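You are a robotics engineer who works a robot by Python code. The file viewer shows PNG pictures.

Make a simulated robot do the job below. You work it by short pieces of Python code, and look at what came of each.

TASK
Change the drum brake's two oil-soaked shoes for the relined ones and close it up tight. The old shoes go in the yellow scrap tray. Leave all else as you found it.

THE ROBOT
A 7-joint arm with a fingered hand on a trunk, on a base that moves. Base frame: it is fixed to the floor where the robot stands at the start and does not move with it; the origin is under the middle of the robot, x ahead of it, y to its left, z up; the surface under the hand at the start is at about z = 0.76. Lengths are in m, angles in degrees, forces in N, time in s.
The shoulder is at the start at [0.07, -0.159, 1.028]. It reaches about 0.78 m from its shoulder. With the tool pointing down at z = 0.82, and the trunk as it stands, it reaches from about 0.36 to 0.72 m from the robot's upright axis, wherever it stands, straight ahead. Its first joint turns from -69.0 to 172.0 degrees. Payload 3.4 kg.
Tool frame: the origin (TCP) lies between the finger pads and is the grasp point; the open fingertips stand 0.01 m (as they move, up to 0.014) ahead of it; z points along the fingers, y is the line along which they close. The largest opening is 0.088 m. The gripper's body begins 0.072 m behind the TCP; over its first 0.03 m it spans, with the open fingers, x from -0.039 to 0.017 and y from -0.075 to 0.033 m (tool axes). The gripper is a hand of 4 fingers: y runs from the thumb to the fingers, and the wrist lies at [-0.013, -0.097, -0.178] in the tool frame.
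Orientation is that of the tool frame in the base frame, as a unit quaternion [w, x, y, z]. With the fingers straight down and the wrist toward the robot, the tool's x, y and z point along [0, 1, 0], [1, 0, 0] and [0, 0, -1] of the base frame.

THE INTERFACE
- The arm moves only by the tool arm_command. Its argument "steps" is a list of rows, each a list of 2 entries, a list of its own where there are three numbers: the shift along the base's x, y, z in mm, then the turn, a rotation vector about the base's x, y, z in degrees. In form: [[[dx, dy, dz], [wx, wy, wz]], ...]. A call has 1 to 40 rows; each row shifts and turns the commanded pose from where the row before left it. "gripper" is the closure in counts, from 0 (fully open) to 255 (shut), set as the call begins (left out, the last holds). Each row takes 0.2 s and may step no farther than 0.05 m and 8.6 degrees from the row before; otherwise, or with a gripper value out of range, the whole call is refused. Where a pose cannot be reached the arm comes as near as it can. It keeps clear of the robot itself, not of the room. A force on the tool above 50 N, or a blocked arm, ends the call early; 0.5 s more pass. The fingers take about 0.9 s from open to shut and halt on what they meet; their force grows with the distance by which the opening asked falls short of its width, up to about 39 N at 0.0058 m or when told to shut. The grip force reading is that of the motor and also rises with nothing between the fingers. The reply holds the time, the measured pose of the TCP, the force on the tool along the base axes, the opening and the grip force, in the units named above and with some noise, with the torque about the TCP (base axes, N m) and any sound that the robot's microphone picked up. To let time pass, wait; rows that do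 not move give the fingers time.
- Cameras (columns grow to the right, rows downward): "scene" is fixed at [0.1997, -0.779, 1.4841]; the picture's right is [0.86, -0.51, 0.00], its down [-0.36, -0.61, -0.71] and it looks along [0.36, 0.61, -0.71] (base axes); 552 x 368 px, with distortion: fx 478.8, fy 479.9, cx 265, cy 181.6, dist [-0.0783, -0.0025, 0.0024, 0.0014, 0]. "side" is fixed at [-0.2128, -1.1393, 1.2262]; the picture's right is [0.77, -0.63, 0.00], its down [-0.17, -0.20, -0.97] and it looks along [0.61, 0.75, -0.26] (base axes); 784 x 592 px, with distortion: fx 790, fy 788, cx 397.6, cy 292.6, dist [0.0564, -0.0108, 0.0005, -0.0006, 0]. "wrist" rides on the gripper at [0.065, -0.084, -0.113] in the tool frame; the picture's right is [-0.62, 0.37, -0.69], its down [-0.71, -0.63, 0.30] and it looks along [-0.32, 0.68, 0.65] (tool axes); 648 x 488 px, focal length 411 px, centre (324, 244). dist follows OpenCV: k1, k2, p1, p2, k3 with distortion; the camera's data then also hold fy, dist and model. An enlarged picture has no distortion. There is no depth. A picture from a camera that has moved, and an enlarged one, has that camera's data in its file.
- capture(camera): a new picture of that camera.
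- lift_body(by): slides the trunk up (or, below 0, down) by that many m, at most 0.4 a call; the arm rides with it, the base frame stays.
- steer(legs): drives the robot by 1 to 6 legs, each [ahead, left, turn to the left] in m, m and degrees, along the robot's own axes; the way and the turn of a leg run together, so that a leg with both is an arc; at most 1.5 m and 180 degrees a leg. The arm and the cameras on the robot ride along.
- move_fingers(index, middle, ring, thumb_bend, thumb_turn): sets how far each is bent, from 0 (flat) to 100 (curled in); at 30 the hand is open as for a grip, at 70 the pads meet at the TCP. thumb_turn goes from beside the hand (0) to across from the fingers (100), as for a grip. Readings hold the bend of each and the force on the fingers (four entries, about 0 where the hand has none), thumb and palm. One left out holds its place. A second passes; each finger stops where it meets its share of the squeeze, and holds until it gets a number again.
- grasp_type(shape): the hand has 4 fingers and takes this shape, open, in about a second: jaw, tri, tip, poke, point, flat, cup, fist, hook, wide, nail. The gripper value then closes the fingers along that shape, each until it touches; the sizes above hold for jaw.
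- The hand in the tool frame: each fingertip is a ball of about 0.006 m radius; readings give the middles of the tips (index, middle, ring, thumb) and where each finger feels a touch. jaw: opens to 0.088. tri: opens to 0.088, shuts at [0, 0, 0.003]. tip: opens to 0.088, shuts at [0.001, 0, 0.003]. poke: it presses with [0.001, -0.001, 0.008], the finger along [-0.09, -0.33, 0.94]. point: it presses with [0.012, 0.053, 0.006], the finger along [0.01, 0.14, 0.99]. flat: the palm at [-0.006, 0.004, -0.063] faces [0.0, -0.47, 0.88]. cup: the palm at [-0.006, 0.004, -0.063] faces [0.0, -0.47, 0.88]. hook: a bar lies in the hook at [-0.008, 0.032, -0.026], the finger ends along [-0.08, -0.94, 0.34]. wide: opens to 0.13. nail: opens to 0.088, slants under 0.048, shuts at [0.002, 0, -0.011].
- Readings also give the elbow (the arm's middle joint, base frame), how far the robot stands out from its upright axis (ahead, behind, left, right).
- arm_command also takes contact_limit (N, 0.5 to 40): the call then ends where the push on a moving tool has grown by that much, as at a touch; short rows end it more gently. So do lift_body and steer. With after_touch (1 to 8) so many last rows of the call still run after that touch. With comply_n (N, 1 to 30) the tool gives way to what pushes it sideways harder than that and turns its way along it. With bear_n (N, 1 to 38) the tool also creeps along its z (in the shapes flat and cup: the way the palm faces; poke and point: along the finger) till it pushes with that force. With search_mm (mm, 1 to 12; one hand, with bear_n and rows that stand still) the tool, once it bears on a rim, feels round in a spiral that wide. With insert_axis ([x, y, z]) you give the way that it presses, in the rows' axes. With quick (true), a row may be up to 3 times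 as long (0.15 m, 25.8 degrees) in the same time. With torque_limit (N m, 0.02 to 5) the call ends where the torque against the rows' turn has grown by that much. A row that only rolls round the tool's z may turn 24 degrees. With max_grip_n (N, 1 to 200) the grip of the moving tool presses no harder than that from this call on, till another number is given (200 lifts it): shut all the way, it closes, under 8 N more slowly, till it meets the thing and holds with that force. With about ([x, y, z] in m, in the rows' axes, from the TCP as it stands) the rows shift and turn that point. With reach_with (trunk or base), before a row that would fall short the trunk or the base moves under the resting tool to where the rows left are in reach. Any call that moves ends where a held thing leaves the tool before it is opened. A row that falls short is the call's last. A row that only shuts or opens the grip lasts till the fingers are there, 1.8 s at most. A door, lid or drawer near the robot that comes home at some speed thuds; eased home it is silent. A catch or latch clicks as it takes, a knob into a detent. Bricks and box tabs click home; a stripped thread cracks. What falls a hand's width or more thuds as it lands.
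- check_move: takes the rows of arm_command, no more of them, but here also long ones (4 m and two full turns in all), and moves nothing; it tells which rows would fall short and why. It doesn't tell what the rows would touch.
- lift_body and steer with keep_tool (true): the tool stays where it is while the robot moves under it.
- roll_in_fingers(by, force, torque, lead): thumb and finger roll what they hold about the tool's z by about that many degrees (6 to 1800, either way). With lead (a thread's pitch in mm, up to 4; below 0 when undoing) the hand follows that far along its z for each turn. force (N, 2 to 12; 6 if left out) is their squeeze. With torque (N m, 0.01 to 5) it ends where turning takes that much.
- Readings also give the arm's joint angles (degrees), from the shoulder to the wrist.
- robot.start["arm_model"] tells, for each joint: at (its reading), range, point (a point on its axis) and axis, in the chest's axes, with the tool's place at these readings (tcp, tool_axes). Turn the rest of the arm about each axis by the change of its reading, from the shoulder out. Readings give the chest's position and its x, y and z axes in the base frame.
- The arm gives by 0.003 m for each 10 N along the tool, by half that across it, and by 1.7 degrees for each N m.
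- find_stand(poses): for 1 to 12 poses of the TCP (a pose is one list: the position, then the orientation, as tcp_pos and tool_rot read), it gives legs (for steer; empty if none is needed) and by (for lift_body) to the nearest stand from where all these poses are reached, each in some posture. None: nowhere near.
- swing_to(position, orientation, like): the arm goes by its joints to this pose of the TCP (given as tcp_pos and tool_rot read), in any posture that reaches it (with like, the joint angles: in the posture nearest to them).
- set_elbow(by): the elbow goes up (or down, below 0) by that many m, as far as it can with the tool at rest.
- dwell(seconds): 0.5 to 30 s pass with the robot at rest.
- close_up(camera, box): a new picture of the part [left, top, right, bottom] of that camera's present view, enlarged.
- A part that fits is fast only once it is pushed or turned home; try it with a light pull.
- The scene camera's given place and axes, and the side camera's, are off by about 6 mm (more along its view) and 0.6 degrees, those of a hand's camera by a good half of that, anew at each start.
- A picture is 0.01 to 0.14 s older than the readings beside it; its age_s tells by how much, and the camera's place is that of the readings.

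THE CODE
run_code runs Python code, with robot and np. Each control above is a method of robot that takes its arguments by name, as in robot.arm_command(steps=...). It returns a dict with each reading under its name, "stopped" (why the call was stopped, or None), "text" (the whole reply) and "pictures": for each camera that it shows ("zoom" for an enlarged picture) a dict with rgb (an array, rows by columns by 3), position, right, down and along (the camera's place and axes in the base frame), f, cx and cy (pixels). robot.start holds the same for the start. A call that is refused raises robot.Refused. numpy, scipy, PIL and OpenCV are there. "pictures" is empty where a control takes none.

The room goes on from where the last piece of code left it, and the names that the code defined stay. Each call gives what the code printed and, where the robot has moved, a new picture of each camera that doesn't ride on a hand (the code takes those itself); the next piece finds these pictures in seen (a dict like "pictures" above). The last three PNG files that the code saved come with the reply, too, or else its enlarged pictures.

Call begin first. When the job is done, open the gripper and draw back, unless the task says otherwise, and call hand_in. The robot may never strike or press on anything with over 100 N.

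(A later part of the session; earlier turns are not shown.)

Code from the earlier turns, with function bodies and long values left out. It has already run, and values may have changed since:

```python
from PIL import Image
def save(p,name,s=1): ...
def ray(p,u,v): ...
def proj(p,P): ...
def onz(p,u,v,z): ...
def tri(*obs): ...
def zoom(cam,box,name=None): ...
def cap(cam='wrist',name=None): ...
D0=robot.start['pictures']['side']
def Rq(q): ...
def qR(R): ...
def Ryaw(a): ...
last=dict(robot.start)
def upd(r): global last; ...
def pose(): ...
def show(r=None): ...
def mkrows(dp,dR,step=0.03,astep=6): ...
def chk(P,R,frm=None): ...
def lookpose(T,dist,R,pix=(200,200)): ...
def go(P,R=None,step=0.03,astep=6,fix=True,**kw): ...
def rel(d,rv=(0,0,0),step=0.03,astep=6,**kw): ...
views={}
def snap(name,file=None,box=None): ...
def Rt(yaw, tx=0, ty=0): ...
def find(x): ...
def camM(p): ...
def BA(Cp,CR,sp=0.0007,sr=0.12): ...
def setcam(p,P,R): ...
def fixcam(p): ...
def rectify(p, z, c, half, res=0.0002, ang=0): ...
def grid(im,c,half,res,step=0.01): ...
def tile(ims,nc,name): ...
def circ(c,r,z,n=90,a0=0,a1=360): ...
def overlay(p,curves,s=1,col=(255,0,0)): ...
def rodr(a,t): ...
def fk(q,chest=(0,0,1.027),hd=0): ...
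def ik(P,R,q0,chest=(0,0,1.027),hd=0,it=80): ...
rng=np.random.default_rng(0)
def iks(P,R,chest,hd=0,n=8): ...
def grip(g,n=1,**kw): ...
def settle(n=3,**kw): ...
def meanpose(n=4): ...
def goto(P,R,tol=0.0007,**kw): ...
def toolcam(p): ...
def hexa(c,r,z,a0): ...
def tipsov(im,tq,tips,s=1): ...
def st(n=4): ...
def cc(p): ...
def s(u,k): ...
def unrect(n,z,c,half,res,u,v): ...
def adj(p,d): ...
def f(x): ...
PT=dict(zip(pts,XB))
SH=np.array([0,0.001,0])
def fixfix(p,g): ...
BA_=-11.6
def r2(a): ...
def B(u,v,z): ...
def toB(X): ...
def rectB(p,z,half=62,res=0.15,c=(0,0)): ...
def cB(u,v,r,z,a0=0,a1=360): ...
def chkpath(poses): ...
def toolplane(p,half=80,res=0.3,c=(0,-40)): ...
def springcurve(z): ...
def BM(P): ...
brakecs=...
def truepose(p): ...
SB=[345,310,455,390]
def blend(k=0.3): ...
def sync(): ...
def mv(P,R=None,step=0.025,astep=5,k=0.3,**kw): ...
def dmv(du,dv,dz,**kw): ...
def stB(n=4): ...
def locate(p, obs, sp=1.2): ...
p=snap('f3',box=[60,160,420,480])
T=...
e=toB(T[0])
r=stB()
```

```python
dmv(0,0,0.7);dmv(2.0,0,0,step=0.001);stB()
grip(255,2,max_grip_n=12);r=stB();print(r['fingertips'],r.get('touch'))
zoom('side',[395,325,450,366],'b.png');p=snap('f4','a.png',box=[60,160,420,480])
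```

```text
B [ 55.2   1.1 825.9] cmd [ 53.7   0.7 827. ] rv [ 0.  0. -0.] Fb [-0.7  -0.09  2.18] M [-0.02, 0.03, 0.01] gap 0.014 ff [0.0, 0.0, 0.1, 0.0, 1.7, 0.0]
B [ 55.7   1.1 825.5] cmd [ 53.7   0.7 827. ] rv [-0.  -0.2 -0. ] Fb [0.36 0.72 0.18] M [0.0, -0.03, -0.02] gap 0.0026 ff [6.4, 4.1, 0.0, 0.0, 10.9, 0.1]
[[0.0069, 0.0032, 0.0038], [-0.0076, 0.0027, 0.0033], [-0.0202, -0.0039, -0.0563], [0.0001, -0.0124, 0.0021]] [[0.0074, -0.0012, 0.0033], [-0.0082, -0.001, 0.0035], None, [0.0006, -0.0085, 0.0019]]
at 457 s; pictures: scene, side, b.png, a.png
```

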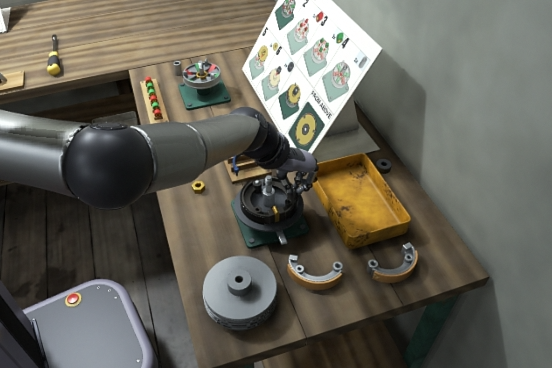

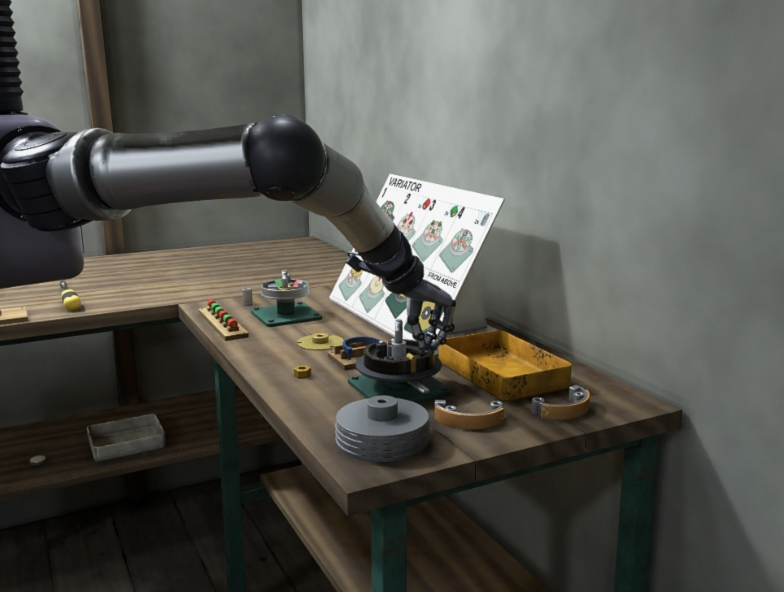

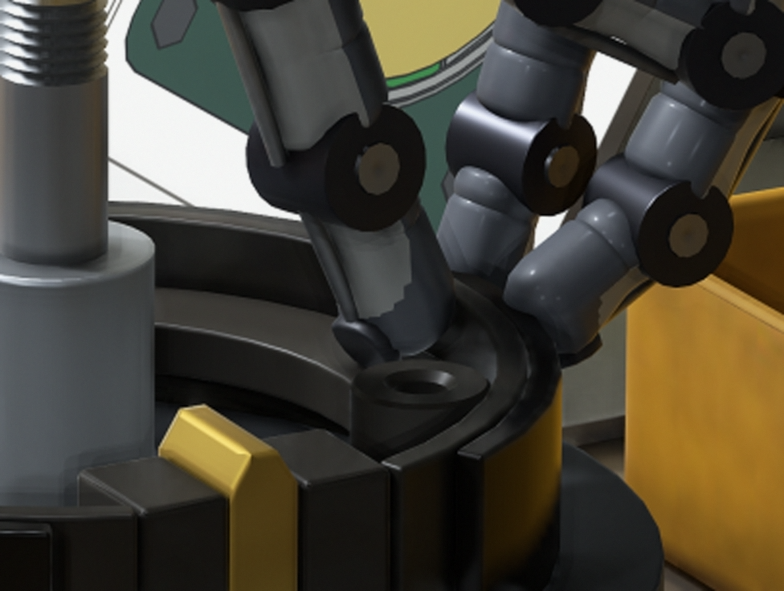

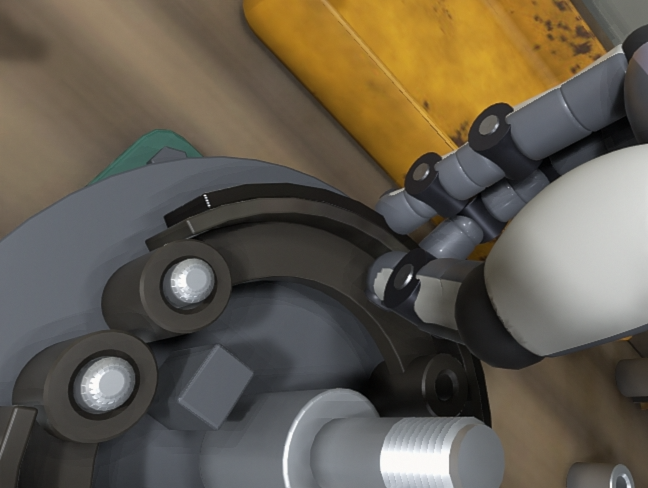

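```python
for i in range(3):
    r=dmv(0,0,2,step=0.001);r=stB(3);print(r.get('touch'))
    if r['finger forces'][4]<5 or abs(r['mean force'][2])>3: break
zoom('side',SB,'b.png');
```

```text
B [ 54.5   0.4 828.7] cmd [ 53.7   0.7 829. ] rv [-0.  -0.2 -0. ] Fb [ 0.12  0.88 -1.39] M [0.01, 0.0, -0.06] gap 0.0029 ff [6.5, 3.9, 0.0, 0.1, 10.7, 0.0]
[[0.0065, 0.0003, 0.0046], [-0.0067, -0.0006, 0.0021], None, [0.0002, -0.0082, 0.002]]
B [ 54.7   0.9 831.3] cmd [ 53.7   0.7 831. ] rv [ 0.  0. -0.] Fb [-1.89  2.33 -2.53] M [0.01, -0.04, -0.02] gap 0.0028 ff [6.4, 3.3, 0.0, 0.1, 10.8, 0.0]
[[0.005, 0.0005, 0.0039], [-0.0073, -0.0009, 0.0034], None, [-0.0001, -0.0084, 0.0023]]
B [ 54.1   1.5 833.5] cmd [ 53.7   0.7 833. ] rv [-0.  -0.2 -0.2] Fb [-1.14  1.9  -1.88] M [-0.02, 0.0, -0.04] gap 0.0022 ff [6.5, 3.3, 0.0, 0.0, 10.9, 0.0]
[[0.008, -0.0011, 0.0038], [-0.0066, -0.0013, 0.0029], None, [-0.0005, -0.0086, 0.0026]]
at 462 s; pictures: scene, side, b.png
```

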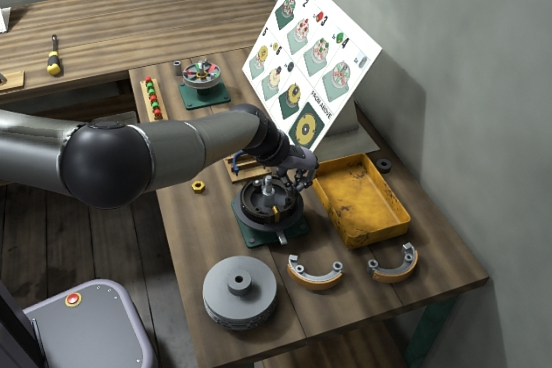

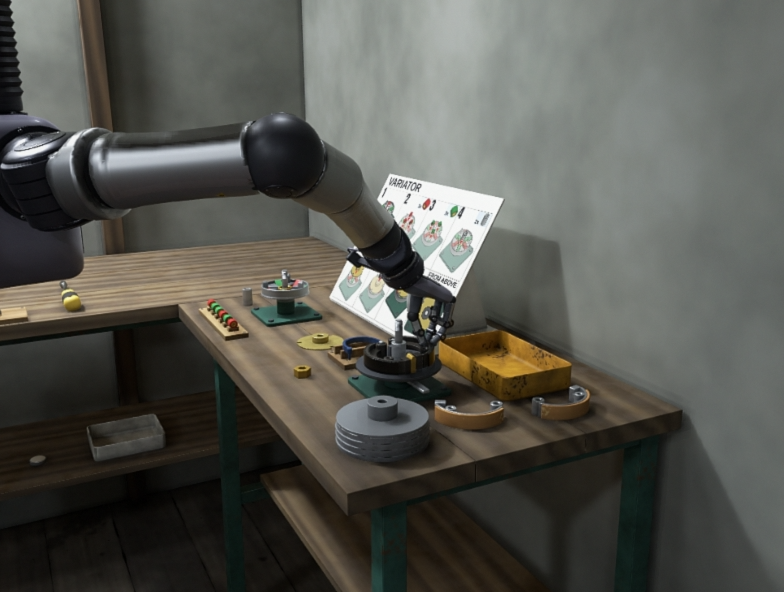

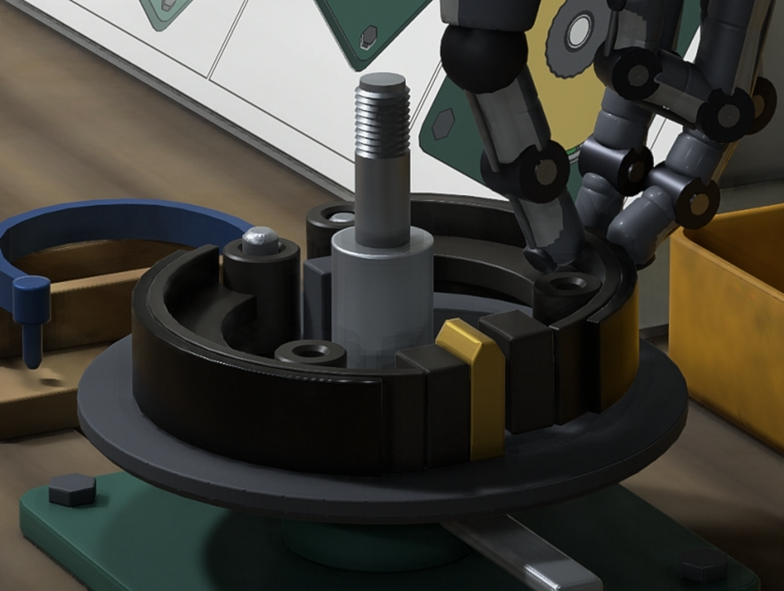

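```python
def Fb(r): F=np.array(r['mean force']);return np.r_[r2(-BA_)@F[:2],F[2]]
r=last
for i in range(12):
    f=Fb(r);d=np.clip(0.25*f[:2],-0.7,0.7)*(np.abs(f[:2])>0.35)
    r=dmv(d[0],d[1],2,step=0.0012)
    if r['stopped']: break
    r=stB(4)
    if r['finger forces'][4]<5 or abs(r['mean force'][2])>4: break
print(r.get('touch'))
zoom('side',SB,'b.png');p=snap('f5','a.png',box=[60,160,420,480])
```

```text
B [ 54.1   0.6 833.3] cmd [ 53.4   1.2 835. ] rv [-0.  -0.2 -0. ] Fb [-1.26  2.46 -1.97] M [-0.01, -0.02, -0.07] gap 0.0022 ff [6.6, 3.2, 0.1, 0.0, 11.0, 0.0]
B [ 55.9   1.5 836.6] cmd [ 53.1   1.8 837. ] rv [-0.  -0.2 -0. ] Fb [-0.11  1.07 -1.49] M [-0.01, -0.01, -0.02] gap 0.0002 ff [0.1, 0.0, 0.0, 0.0, 0.1, 0.1]
None
at 465 s; pictures: scene, side, b.png, a.png
```

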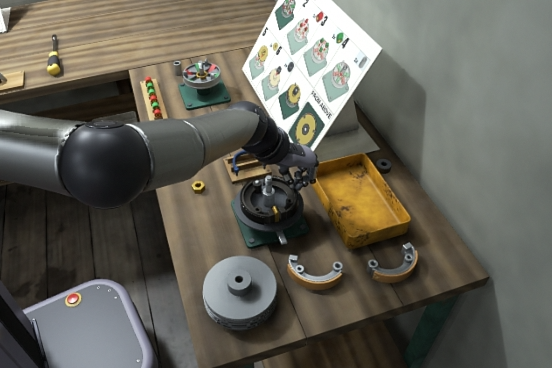

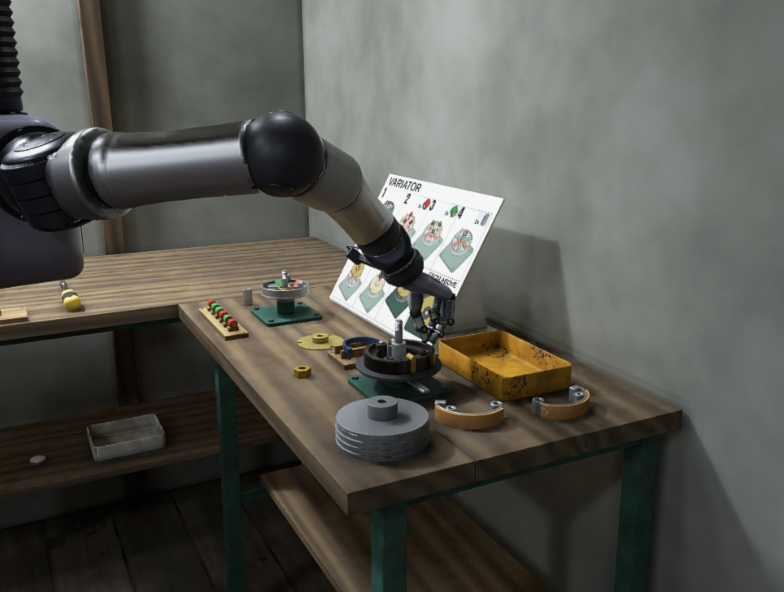

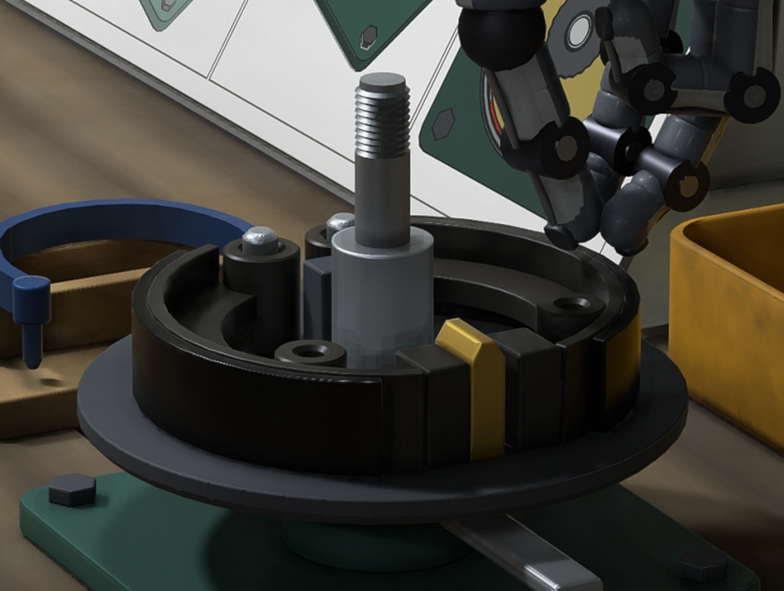

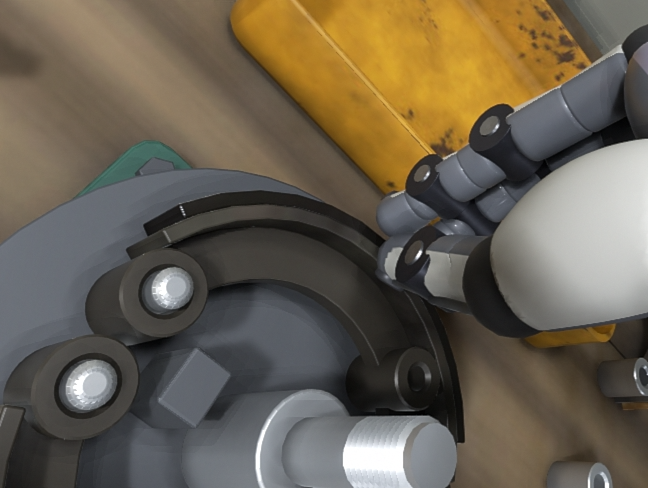

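```python
dmv(0,0,8,step=0.002);grip(212,1,max_grip_n=200);dmv(0,0,60)
mv([0.50,-0.29,0.99],Ryaw(-39));settle(2)
upd(robot.grasp_type(shape='wide'))
ims=[];u=proj(D0,pose()[0]+[0,0,0.04])[0]
for g in (0,25,45,60,75,90):
    r=grip(g,2);print(g,r['finger_gap'],r['bend'],r['fingertips'])
    if g in (25,75): ims.append(toolplane(fixfix(zoom('side',[u[0]-80,u[1]-60,u[0]+80,u[1]+60]),'side')))
for b in (20,26):
    r=upd(robot.move_fingers(index=b,middle=b,ring=90,thumb_bend=b,thumb_turn=97));print(b,r['finger_gap'],r['bend'],r['fingertips'])
    ims.append(toolplane(fixfix(zoom('side',[u[0]-80,u[1]-60,u[0]+80,u[1]+60]),'side')))
tile(ims,2,'a.png')
```

```text
0 0.1296 [13.0, 15.0, 12.0, 0.0, 100.0] [[0.0056, 0.0697, -0.0129], [-0.0093, 0.0708, -0.0104], [-0.023, 0.0708, -0.0134], [0.001, -0.0713, -0.0126]]
25 0.1181 [20.0, 21.0, 18.0, 0.0, 100.0] [[0.0043, 0.0633, -0.0074], [-0.0093, 0.0639, -0.0066], [-0.0228, 0.0646, -0.0091], [0.0008, -0.0635, -0.0066]]
45 0.1068 [24.0, 24.0, 22.0, 0.0, 100.0] [[0.0044, 0.0577, -0.0031], [-0.0087, 0.0593, -0.0019], [-0.0235, 0.0596, -0.0061], [-0.0004, -0.0594, -0.003]]
60 0.0983 [27.0, 26.0, 26.0, 15.0, 97.0] [[0.0048, 0.0549, -0.0017], [-0.0085, 0.0554, 0.0002], [-0.0231, 0.0564, -0.0031], [-0.0008, -0.0545, -0.0005]]
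75 0.0844 [30.0, 30.0, 29.0, 34.0, 97.0] [[0.0044, 0.0497, 0.0026], [-0.0088, 0.0512, 0.0029], [-0.0232, 0.0521, -0.0015], [-0.0001, -0.0477, 0.0019]]
90 0.0799 [34.0, 32.0, 32.0, 35.0, 98.0] [[0.0045, 0.0439, 0.0042], [-0.0092, 0.0476, 0.0024], [-0.0233, 0.0475, -0.0009], [-0.0003, -0.0471, 0.0022]]
20 0.1042 [20.0, 21.0, 83.0, 22.0, 95.0] [[0.0069, 0.0611, -0.0032], [-0.0087, 0.0639, 0.0001], [-0.0189, -0.0157, -0.0237], [0.004, -0.0585, -0.0017]]
26 0.0923 [26.0, 26.0, 90.0, 21.0, 96.0] [[0.0063, 0.0537, 0.0005], [-0.0092, 0.0566, 0.0026], [-0.0199, -0.0147, -0.036], [0.0047, -0.0534, 0.0003]]
at 481 s; pictures: scene, side, a.png
```

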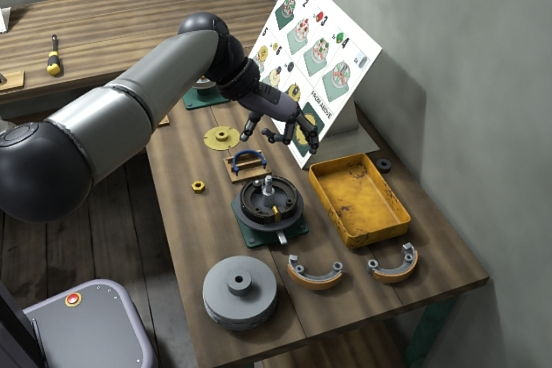

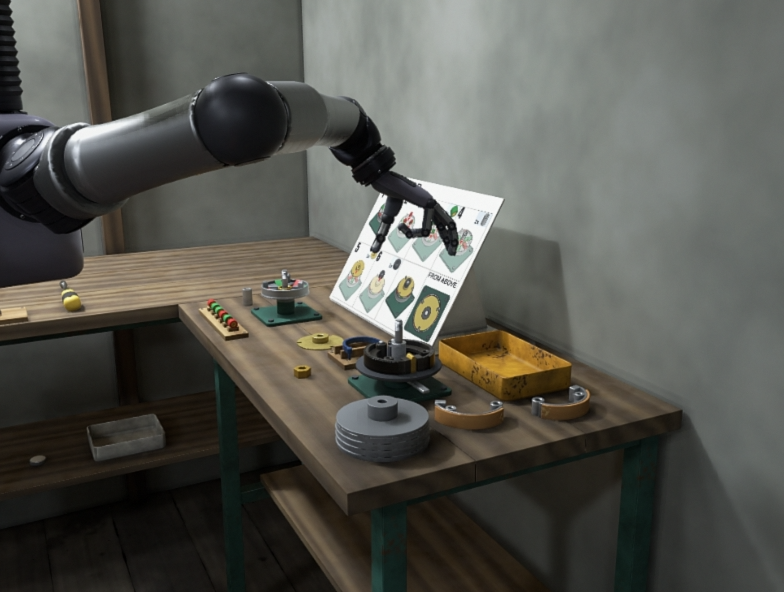

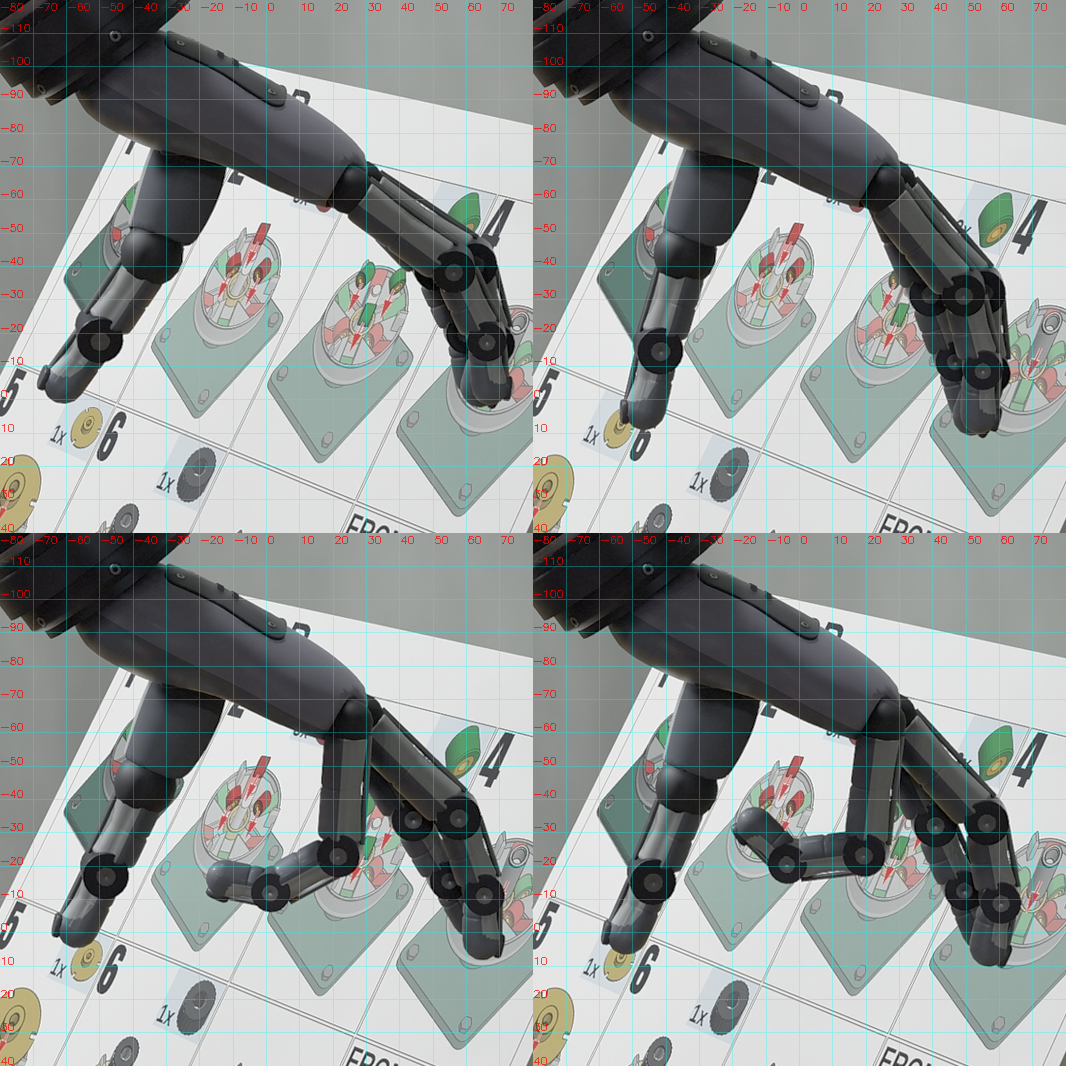

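```python
def shoepose(eye,sp,side):
    # side=+1 far shoe, -1 near shoe; returns centre and frame angle
    me=np.array([side*10.2,39.]);ms=np.array([side*30.2,-25.]);d=np.array(sp[:2])-eye[:2];dm=ms-me
    a=np.degrees(np.arctan2(d[1],d[0])-np.arctan2(dm[1],dm[0]));a=(a+180)%360-180
    return (np.array(eye[:2])+sp[:2])/2-r2(a)@(me+ms)/2*1e-3,a
S1=shoepose(PT['eye1']+SH,PT['sp1']+SH,1);S2=shoepose(PT['eye2']+SH,PT['sp2']+SH,-1);print(S1,S2)
def onshoe(S,u,v,z): return np.r_[S[0]+r2(S[1])@np.array([u,v])*1e-3,z]
T_=[('farB',B(16,-3.5,0.817),78.4),('nearB',B(-16,3.5,0.817),-101.6),('s1',onshoe(S1,16,-3.5,0.775),S1[1]+90),('s2',onshoe(S2,-16,3.5,0.775),S2[1]-90),('tray50',B(165,-55,0.778),50),('tray-55',B(165,10,0.778),-55),('tray-55b',B(165,-60,0.778),-55),('tray50b',B(165,10,0.778),50)]
for cz in (1.0,1.06,1.116):
  for n,P,y in T_:
    s_=iks(P,Ryaw(y),(0,0,cz),n=10)
    print(cz,n,P.round(3),round(y),[(list(o[0].round().astype(int).tolist()),int(o[1])) for o in s_[:3]])
```

```text
(array([ 0.5274, -0.3843]), np.float64(-132.5730526251666)) (array([ 0.6441, -0.4373]), np.float64(88.2676141398938))
1.0 farB [ 0.525 -0.256  0.817] 78 [([100, 61, 73, 75, -48, -71, -74], 44), ([132, 33, 3, 75, 14, -61, -108], 38), ([76, 61, 109, 75, 116, 80, 113], 35)]
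1.0 nearB [ 0.495 -0.242  0.817] -102 [([122, 35, 43, 94, -84, -95, 147], 20), ([136, -16, -12, 94, -20, -54, 116], 7), ([-62, 141, -130, 94, 91, 100, -33], 3)]
1.0 s1 [ 0.514 -0.394  0.775] -43 [([101, 77, 68, 101, 54, 67, -103], 43), ([134, 9, -26, 101, 20, 1, 1], 32), ([142, 33, -9, 101, -103, -24, 103], 27)]
1.0 s2 [ 0.64  -0.453  0.775] -2 [([85, 16, -89, 33, -57, 62, 124], 30), ([99, 23, -40, 33, -110, 48, 122], 30), ([87, 16, -81, 33, 115, -60, -57], 30)]
1.0 tray50 [ 0.661 -0.336  0.778] 50 []
1.0 tray-55 [ 0.674 -0.272  0.778] -55 [([107, 19, 31, 51, 100, 56, -93], 41), ([110, -2, -14, 51, -25, -40, 71], 21), ([103, -14, -45, 51, 23, -40, 49], 8)]
1.0 tray-55b [ 0.66  -0.341  0.778] -55 [([107, 30, 36, 53, -88, -55, 82], 51), ([106, 31, 39, 53, 89, 56, -98], 51), ([95, 38, 69, 53, 67, 67, -100], 47)]
1.0 tray50b [ 0.674 -0.272  0.778] 50 []
1.06 farB [ 0.525 -0.256  0.817] 78 [([110, 54, 44, 73, -28, -59, -88], 56), ([120, 13, -21, 73, 53, -68, -132], 36), ([115, 5, -33, 73, -112, 76, 43], 27)]
1.06 nearB [ 0.495 -0.242  0.817] -102 [([126, 16, 17, 92, 114, 69, -34], 38), ([109, 38, 51, 92, 86, 95, -29], 20), ([128, -12, -9, 92, -29, -50, 126], 11)]
1.06 s1 [ 0.514 -0.394  0.775] -43 [([98, 74, 61, 97, 49, 58, -95], 46), ([123, 9, -26, 97, -11, 7, 37], 31), ([61, 75, 105, 97, -136, -65, 77], 28)]
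1.06 s2 [ 0.64  -0.453  0.775] -2 [([81, 23, -71, 20, -72, 51, 125], 17), ([80, 42, 76, 20, 126, 43, 148], 17), ([76, 42, 95, 20, -71, -45, -30], 17)]
1.06 tray50 [ 0.661 -0.336  0.778] 50 []
1.06 tray-55 [ 0.674 -0.272  0.778] -55 [([100, 15, 24, 46, 105, 49, -91], 37), ([98, -9, -33, 45, 2, -36, 62], 14), ([94, -13, -49, 46, -154, 37, -128], 9)]
1.06 tray-55b [ 0.66  -0.341  0.778] -55 [([93, 32, 53, 48, -103, -56, 84], 46), ([88, 35, 68, 48, 66, 61, -98], 46), ([99, 28, 36, 48, 90, 50, -95], 46)]
1.06 tray50b [ 0.674 -0.272  0.778] 50 []
1.116 farB [ 0.525 -0.256  0.817] 78 [([97, 54, 53, 69, -31, -56, -91], 59), ([77, 58, 86, 69, 127, 63, 98], 36), ([108, 8, -29, 69, -112, 71, 41], 30)]
1.116 nearB [ 0.495 -0.242  0.817] -102 [([111, 27, 34, 89, 95, 79, -27], 36), ([94, 40, 61, 89, -104, -97, 152], 18), ([119, -14, -11, 89, -27, -45, 128], 9)]
1.116 s1 [ 0.514 -0.394  0.775] -43 [([119, 30, -6, 92, 46, 20, -39], 51), ([113, 58, 25, 92, -130, -41, 105], 33), ([110, 4, -29, 92, -26, 13, 62], 27)]
1.116 s2 [ 0.64  -0.453  0.775] -2 []
1.116 tray50 [ 0.661 -0.336  0.778] 50 []
1.116 tray-55 [ 0.674 -0.272  0.778] -55 [([79, 21, 71, 35, -117, -60, 86], 32), ([89, 12, 26, 35, 105, 47, -93], 32), ([88, -6, -36, 35, 2, -36, 66], 16)]
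1.116 tray-55b [ 0.66  -0.341  0.778] -55 [([77, 31, 77, 38, -120, -57, 81], 36), ([79, 30, 73, 38, 62, 56, -99], 36), ([90, 22, 30, 38, 99, 44, -96], 36)]
1.116 tray50b [ 0.674 -0.272  0.778] 50 []
at 481 s; pictures: none, as the robot has not moved
```

```python
from scipy.spatial import cKDTree
aa=np.radians(np.linspace(-80,72,30))
shoe2d=np.vstack([np.c_[53.7*np.cos(aa),np.clip(53.7*np.sin(aa),-47.5,47.5)],np.c_[33*np.cos(aa),33*np.sin(aa)],np.c_[43*np.cos(aa),43*np.sin(aa)],[[4.5,-47],[4.5,-32],[2,39],[10,47],[5,45],[5,33]]])
def foot(side):
    s2=shoe2d.copy()
    if side<0: s2[:,1]*=-1
    return np.c_[16-s2[:,0],s2[:,1]+3.5]
ca=np.radians(np.arange(0,360,45));cc_=np.c_[np.cos(ca),np.sin(ca)]
handf=np.vstack([np.array(c)+r*cc_ for c,r in [((0,-53),8.5),((5,58),8),((-9,59),8),((-23,52),8)]])
def place(F,u,v,yaw): return F@r2(yaw+11.6-90).T*np.array([1,1]) if False else np.array([u,v])+F@np.array([[-np.sin(np.radians(yaw+11.6)),np.cos(np.radians(yaw+11.6))],[np.cos(np.radians(yaw+11.6)),np.sin(np.radians(yaw+11.6))]])
def wall(P): return min(P[:,0].min()-114,232-P[:,0].max(),P[:,1].min()+120,69-P[:,1].max())
for ymin in (-60,-70,-80):
    best=(-99,)
    for it in range(30000):
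        a=[rng.uniform(150,195),rng.uniform(-60,20),rng.uniform(ymin,-45)];b=[rng.uniform(150,195),rng.uniform(-70,20),rng.uniform(ymin,-45)]
        A=place(foot(1),*a);m=min(wall(A),wall(place(handf,*a)))
        if m<best[0]: continue
        Bq=np.vstack([place(foot(-1),*b),place(handf,*b)]);m=min(m,wall(Bq))
        if m<best[0]: continue
        m=min(m,cKDTree(A).query(Bq)[0].min()-3)
        if m>best[0]: best=(m,np.round(a),np.round(b))
    print(ymin,best)
for cz in (0.98,1.03):
  for y in (-60,-70,-80):
    for u,v in ((160,-50),(190,0),(160,0),(190,-50)):
        s_=iks(B(u,v,0.778),Ryaw(y),(0,0,cz),n=5);print(cz,y,u,v,[(o[0].round().astype(int).tolist(),int(o[1])) for o in s_[:1]])
```

```text
-60 (np.float64(3.2319500331006736), array([170.,  13., -47.]), array([168., -58., -49.]))
-70 (np.float64(4.189016010253355), array([169., -55., -50.]), array([172.,  15., -51.]))
-80 (np.float64(4.411027341088726), array([193.,  -1., -80.]), array([168., -56., -50.]))
0.98 -60 160 -50 [([101, 34, 59, 54, 75, 69, -95], 45)]
0.98 -60 190 0 [([97, 15, 43, 27, 98, 65, -104], 24)]
0.98 -60 160 0 [([113, 12, 14, 52, 118, 53, -94], 35)]
0.98 -60 190 -50 [([101, 19, 29, 31, 110, 59, -107], 29)]
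0.98 -70 160 -50 [([104, 26, 45, 46, 88, 70, -89], 43)]
0.98 -70 190 0 []
0.98 -70 160 0 [([98, 23, 60, 43, 77, 78, -87], 37)]
0.98 -70 190 -50 []
0.98 -80 160 -50 [([103, 17, 29, 34, 107, 72, -87], 32)]
0.98 -80 190 0 []
0.98 -80 160 0 [([100, 10, 26, 28, 113, 74, -86], 25)]
0.98 -80 190 -50 []
1.03 -60 160 -50 [([108, 16, 9, 51, 119, 45, -94], 38)]
1.03 -60 190 0 [([88, 12, 48, 17, 94, 62, -106], 15)]
1.03 -60 160 0 [([106, -3, -18, 49, -21, -41, 75], 20)]
1.03 -60 190 -50 [([89, 21, 57, 25, -96, -61, 74], 22)]
1.03 -70 160 -50 [([102, 19, 24, 43, 107, 59, -87], 40)]
1.03 -70 190 0 []
1.03 -70 160 0 [([101, 11, 21, 39, 113, 61, -86], 34)]
1.03 -70 190 -50 []
1.03 -80 160 -50 [([94, 18, 42, 29, -84, -71, 95], 27)]
1.03 -80 190 0 []
1.03 -80 160 0 [([87, 12, 65, 20, 76, 78, -86], 17)]
1.03 -80 190 -50 []
at 481 s; pictures: none, as the robot has not moved
```

```python
upd(robot.grasp_type(shape='wide'));grip(35,1)
mv([0.47,-0.30,1.08],Ryaw(10));print(last['joint angles'])
Pt=np.array([0.47,-0.30,1.08]);q,e,m,el=ik(Pt,Ryaw(30),[110,75,70,105,-90,-55,0],last['chest position']);print(q,e,m,el)
r=upd(robot.swing_to(position=Pt.tolist(),orientation=qR(Ryaw(30)),like=q.tolist()));show();print(r['joint angles'],r['elbow'])
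upd(robot.lift_body(by=-0.075));sync();show();print(last['chest position'])
RF=Ryaw(78.4);RN=Ryaw(-101.6);RT=Ryaw(-49);RS1=Ryaw(S1[1]+90);RS2=Ryaw(S2[1]-90)
print(1,chkpath([(B(16,-3.5,0.92),RF),(B(16,-3.5,0.817),RF),(B(16,-3.5,0.92),RF),(B(60,-10,0.92),RT),(B(170,13,0.90),RT),(B(170,13,0.778),RT)]))
print(2,chkpath([(B(-16,3.5,0.92),RN),(B(-16,3.5,0.817),RN),(B(-16,3.5,0.92),RN),(B(168,-57,0.90),RT),(B(168,-57,0.778),RT)]))
print(3,chkpath([(onshoe(S1,16,-3.5,0.9),RS1),(onshoe(S1,16,-3.5,0.775),RS1),(onshoe(S1,16,-3.5,0.92),RS1),(B(16,-3.5,0.92),RF),(B(16,-3.5,0.817),RF)]))
print(4,chkpath([(onshoe(S2,-16,3.5,0.9),RS2),(onshoe(S2,-16,3.5,0.775),RS2),(onshoe(S2,-16,3.5,0.92),RS2),(B(-16,3.5,0.92),RN),(B(-16,3.5,0.817),RN)]))
```

```text
[145.2, 80.5, 57.9, 108.0, 94.2, 73.2, -163.0]
[123.0614  81.1878  80.9981 101.1378 -74.7474 -75.5304  -8.0937] 3.0922277065679195e-16 39.469610597284486 [ 0.1321 -0.4318  1.1429]
t 490.2 pos [ 0.4694 -0.3017  1.0791] rv [ 0.2  0.  30. ] F [-0.7, 1.2, 0.2] M [0.0, 0.0, 0.04] gap 0.1121 gf 0.1 stop None
[128.1, 80.9, 75.5, 101.0, -73.9, -74.9, -8.3] [0.1313, -0.432, 1.1455]
t 491.7 pos [ 0.4698 -0.3003  1.005 ] rv [ 0.3 -0.2 30.2] F [-0.7, 0.9, -0.1] M [0.0, -0.01, -0.01] gap 0.1121 gf 0.0 stop None
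[-0.0002, -0.0021, 1.0332]
1 every row is in reach
2 every row is in reach
3 every row is in reach
4 every row is in reach
at 492 s; pictures: scene, side
```

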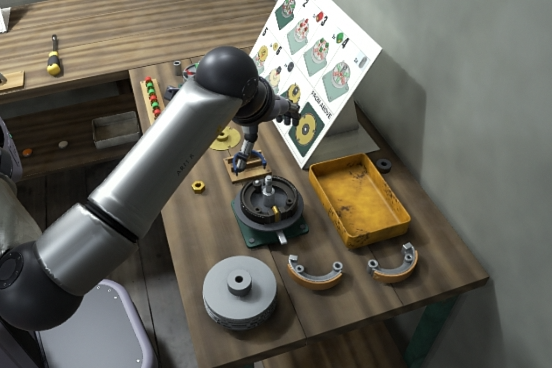

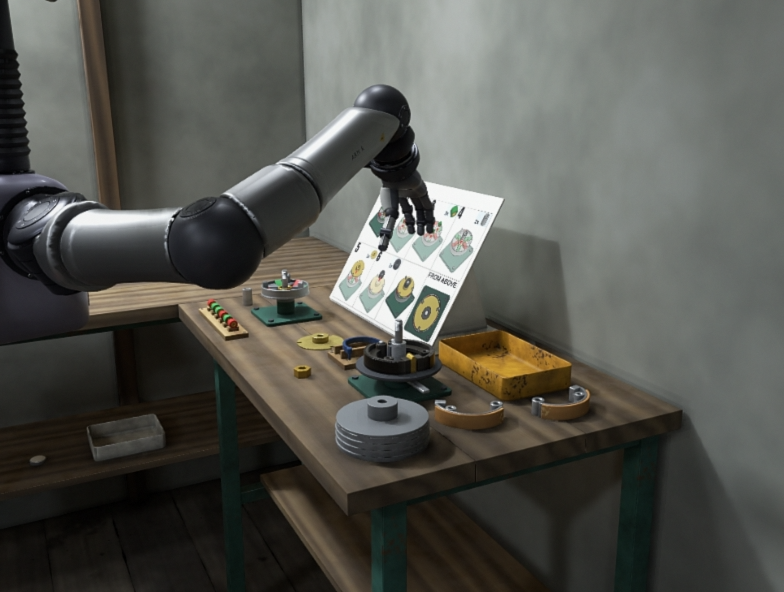

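```python
mv(B(17,-3.5,0.92),RF);mv(B(17,-3.5,0.845),RF,step=0.015);r=stB();print(r['joint angles'],r['elbow'],r['fingertips'])
p=snap('g1',box=[120,140,480,488]);Image.fromarray(overlay(fixcam(p),brakecs[:6],1.5)).save('a.png')
zoom('side',SB,'b.png');zoom('scene',[225,165,315,235],'c.png');
```

```text
B [ 18.5  -3.6 844.3] cmd [ 17.4  -3.6 844.8] rv [-0.2  0.  89.7] Fb [ 0.04 -0.1   0.16] M [-0.01, -0.01, -0.05] gap 0.1121 ff [0.1, 0.1, 0.0, 0.0, 0.1, 0.1]
[100.5, 60.9, 72.8, 75.2, -47.7, -69.8, -73.4] [0.2305, -0.3918, 1.0527] [[0.005, 0.0612, -0.0049], [-0.0086, 0.062, -0.0044], [-0.0235, 0.0629, -0.0072], [-0.0003, -0.0624, -0.0062]]
at 497 s; pictures: scene, side, a.png, b.png, c.png
```

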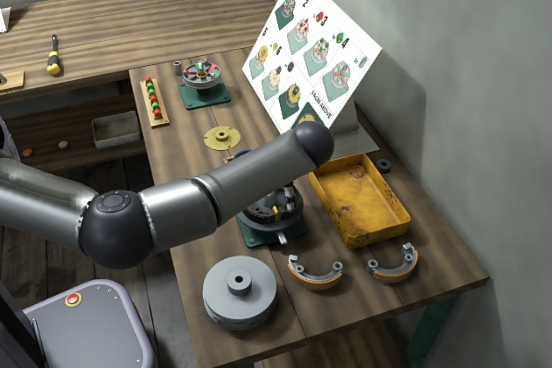

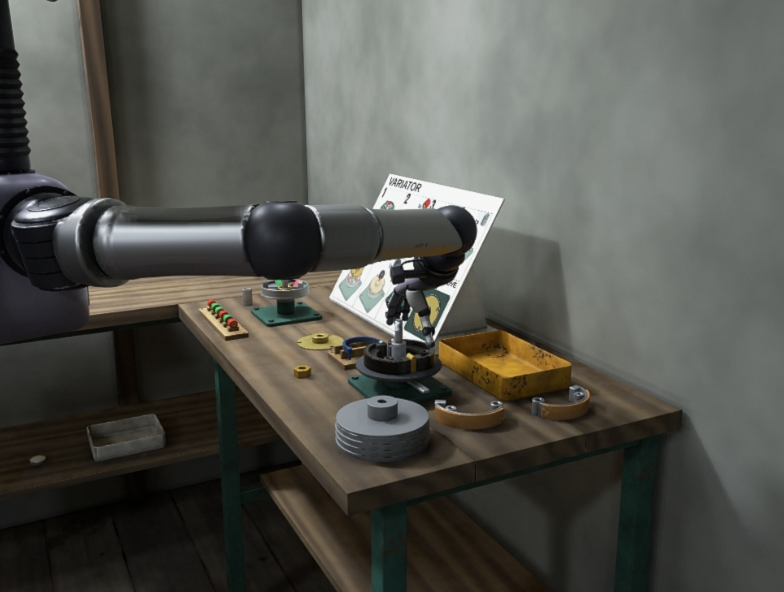

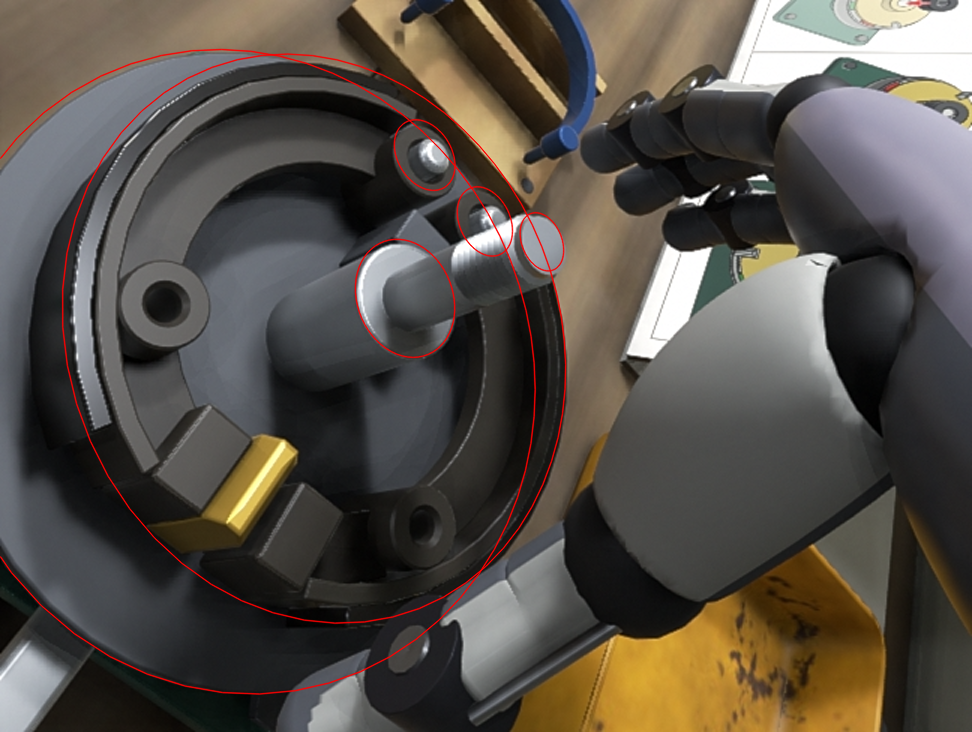

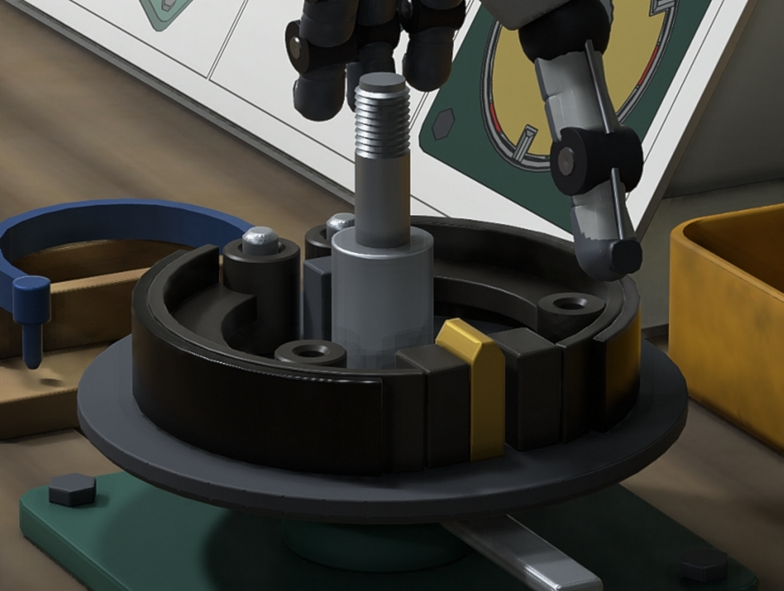

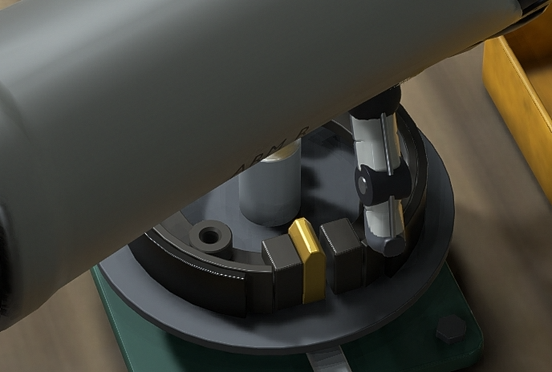

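```python
r=mv(B(15.8,-3.5,0.8165),RF,step=0.002,contact_limit=3);stB()
grip(255,2,max_grip_n=7);r=stB();print(r['fingertips'],r.get('touch'))
p=snap('g2',box=[120,140,480,488]);Image.fromarray(overlay(fixcam(p),brakecs[:6],1.5)).save('a.png')
zoom('side',SB,'b.png');
```

```text
B [ 16.2  -3.6 818. ] cmd [ 15.9  -3.6 817. ] rv [-0.1 -0.1 90.1] Fb [-0.01  0.01  0.04] M [0.01, -0.03, -0.03] gap 0.1121 ff [0.1, 0.0, 0.0, 0.0, 0.0, 0.0]
B [ 16.2  -3.6 818.2] cmd [ 15.9  -3.6 817. ] rv [-0.1 -0.1 90.1] Fb [0.08 0.42 0.53] M [0.03, -0.01, -0.05] gap 0.0982 ff [5.0, 1.4, 0.0, 0.1, 6.2, 0.0]
[[0.0049, 0.0546, -0.0014], [-0.0092, 0.0562, -0.0009], [-0.0224, 0.051, 0.0001], [0.0005, -0.0492, 0.0014]] [[0.0056, 0.0498, -0.0064], [-0.01, 0.0522, -0.0009], None, [-0.0008, -0.0452, -0.0069]]
at 504 s; pictures: scene, side, a.png, b.png
```

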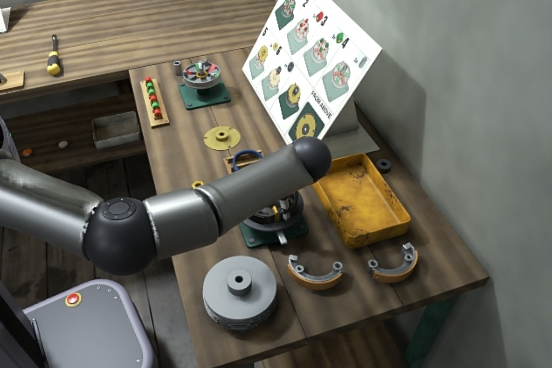

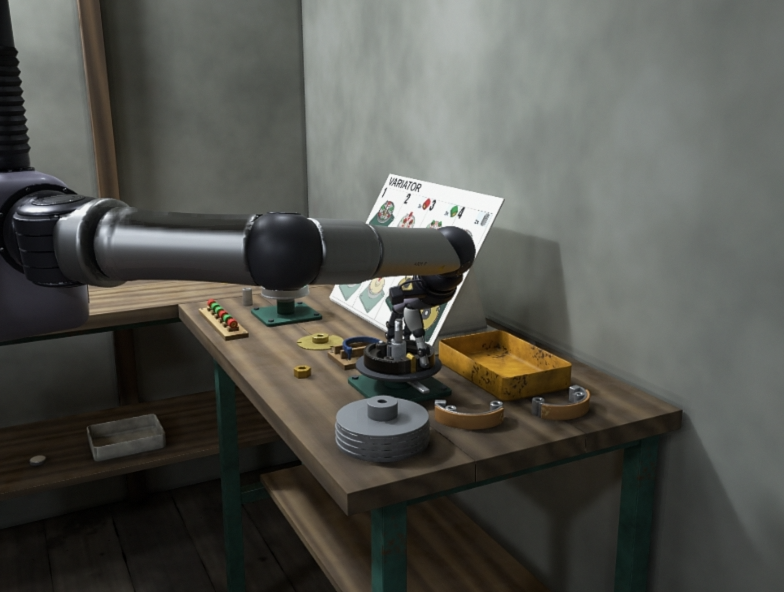

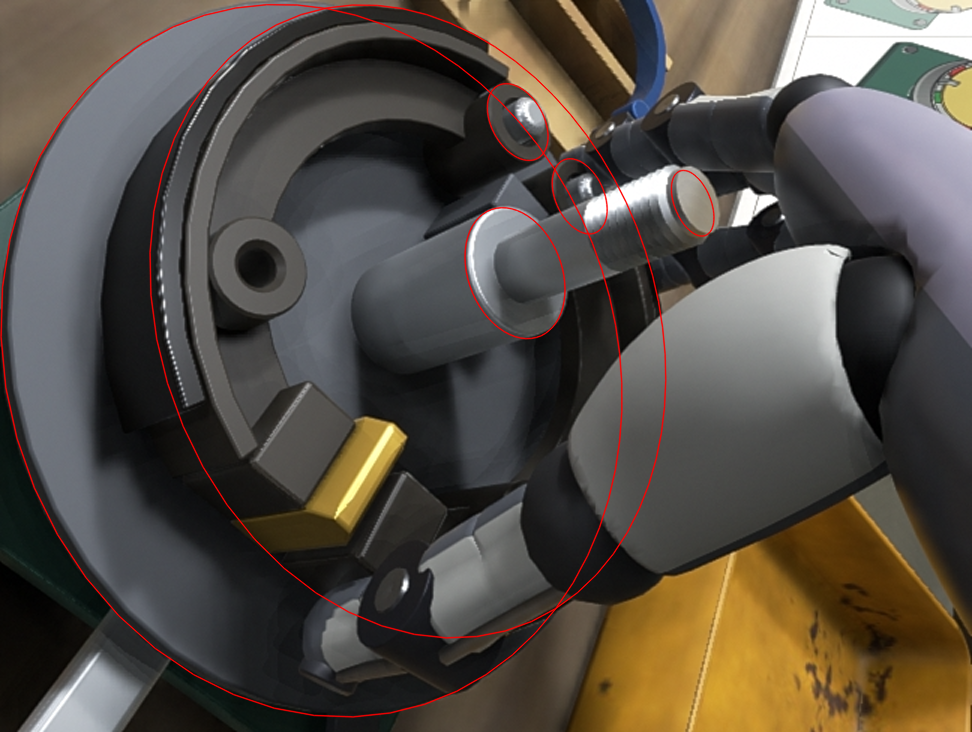

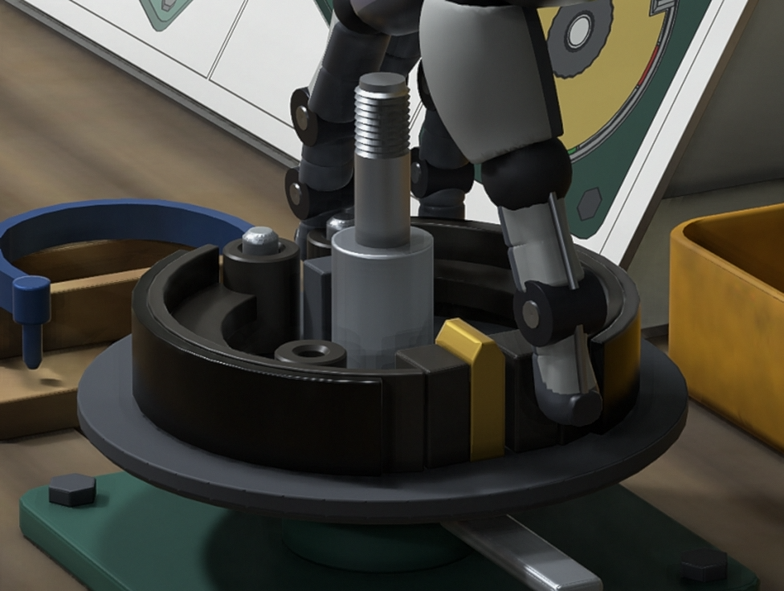

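```python
def tch(r): return [None if t is None else (np.array(t)*1e3).round(1).tolist() for t in (r.get('touch') or [])]
grip(255,2,max_grip_n=14);r=stB();print(r['fingertips'],tch(r))
for i in range(4):
    f=Fb(r);d=np.clip(0.2*f[:2],-0.6,0.6)*(np.abs(f[:2])>0.5)
    r=dmv(d[0],d[1],2,step=0.0012)
    if r['stopped']: break
    r=stB(4);print(tch(r))
    if r['finger forces'][4]<5 or abs(r['mean force'][2])>5: break
zoom('side',SB,'b.png');p=snap('g3','a.png',box=[120,140,480,488])
```

```text
B [ 16.1  -3.7 818.5] cmd [ 15.9  -3.6 817. ] rv [-0.1 -0.1 90.1] Fb [-0.35 -0.48  1.01] M [-0.01, 0.03, 0.04] gap 0.0973 ff [8.5, 3.3, 0.4, 0.0, 13.2, 0.1]
[[0.0049, 0.0546, -0.0014], [-0.008, 0.056, -0.0005], [-0.0227, 0.049, 0.001], [-0.0004, -0.0489, -0.0001]] [[4.9, 50.2, -7.1], [-10.0, 51.6, -1.3], [-19.3, 46.5, -0.5], [0.2, -44.2, -5.6]]
B [ 15.8  -2.7 817.2] cmd [ 15.9  -3.6 819. ] rv [-0.1 -0.1 90.1] Fb [ 0.08  0.16 -0.8 ] M [-0.01, -0.01, 0.01] gap 0.096 ff [8.6, 3.6, 0.8, 0.0, 12.8, 0.0]
[[5.0, 50.3, -5.4], [-10.1, 51.7, -0.1], [-19.9, 44.9, -0.3], [0.0, -45.4, -6.0]]
B [ 15.9  -2.3 820.6] cmd [ 15.9  -3.6 821. ] rv [-0.1 -0.1 90.1] Fb [ 0.49  0.75 -1.37] M [-0.04, 0.03, 0.0] gap 0.0958 ff [8.9, 3.6, 0.2, 0.0, 11.7, 0.1]
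[[4.6, 49.3, -5.9], [-10.5, 51.9, -0.1], None, [-0.9, -45.1, -6.7]]
B [ 15.8  -3.6 823.3] cmd [ 15.9  -3.4 823. ] rv [-0.1 -0.1 90.1] Fb [ 0.06  1.18 -0.96] M [-0.02, 0.03, -0.01] gap 0.0959 ff [9.1, 3.6, 0.1, 0.0, 11.6, 0.0]
[[4.7, 51.0, -6.4], [-9.8, 51.6, -0.1], None, [-0.4, -43.9, -5.7]]
B [ 17.6  -2.7 825.2] cmd [ 15.9  -3.2 825. ] rv [-0.1 -0.1 90.1] Fb [ 0.12 -0.05 -0.85] M [0.03, 0.02, -0.02] gap 0.0959 ff [8.7, 3.4, 0.0, 0.1, 12.4, 0.0]
[[4.7, 49.5, -5.8], [-9.7, 52.2, -0.1], None, [-1.4, -44.3, -5.8]]
at 512 s; pictures: scene, side, b.png, a.png
```

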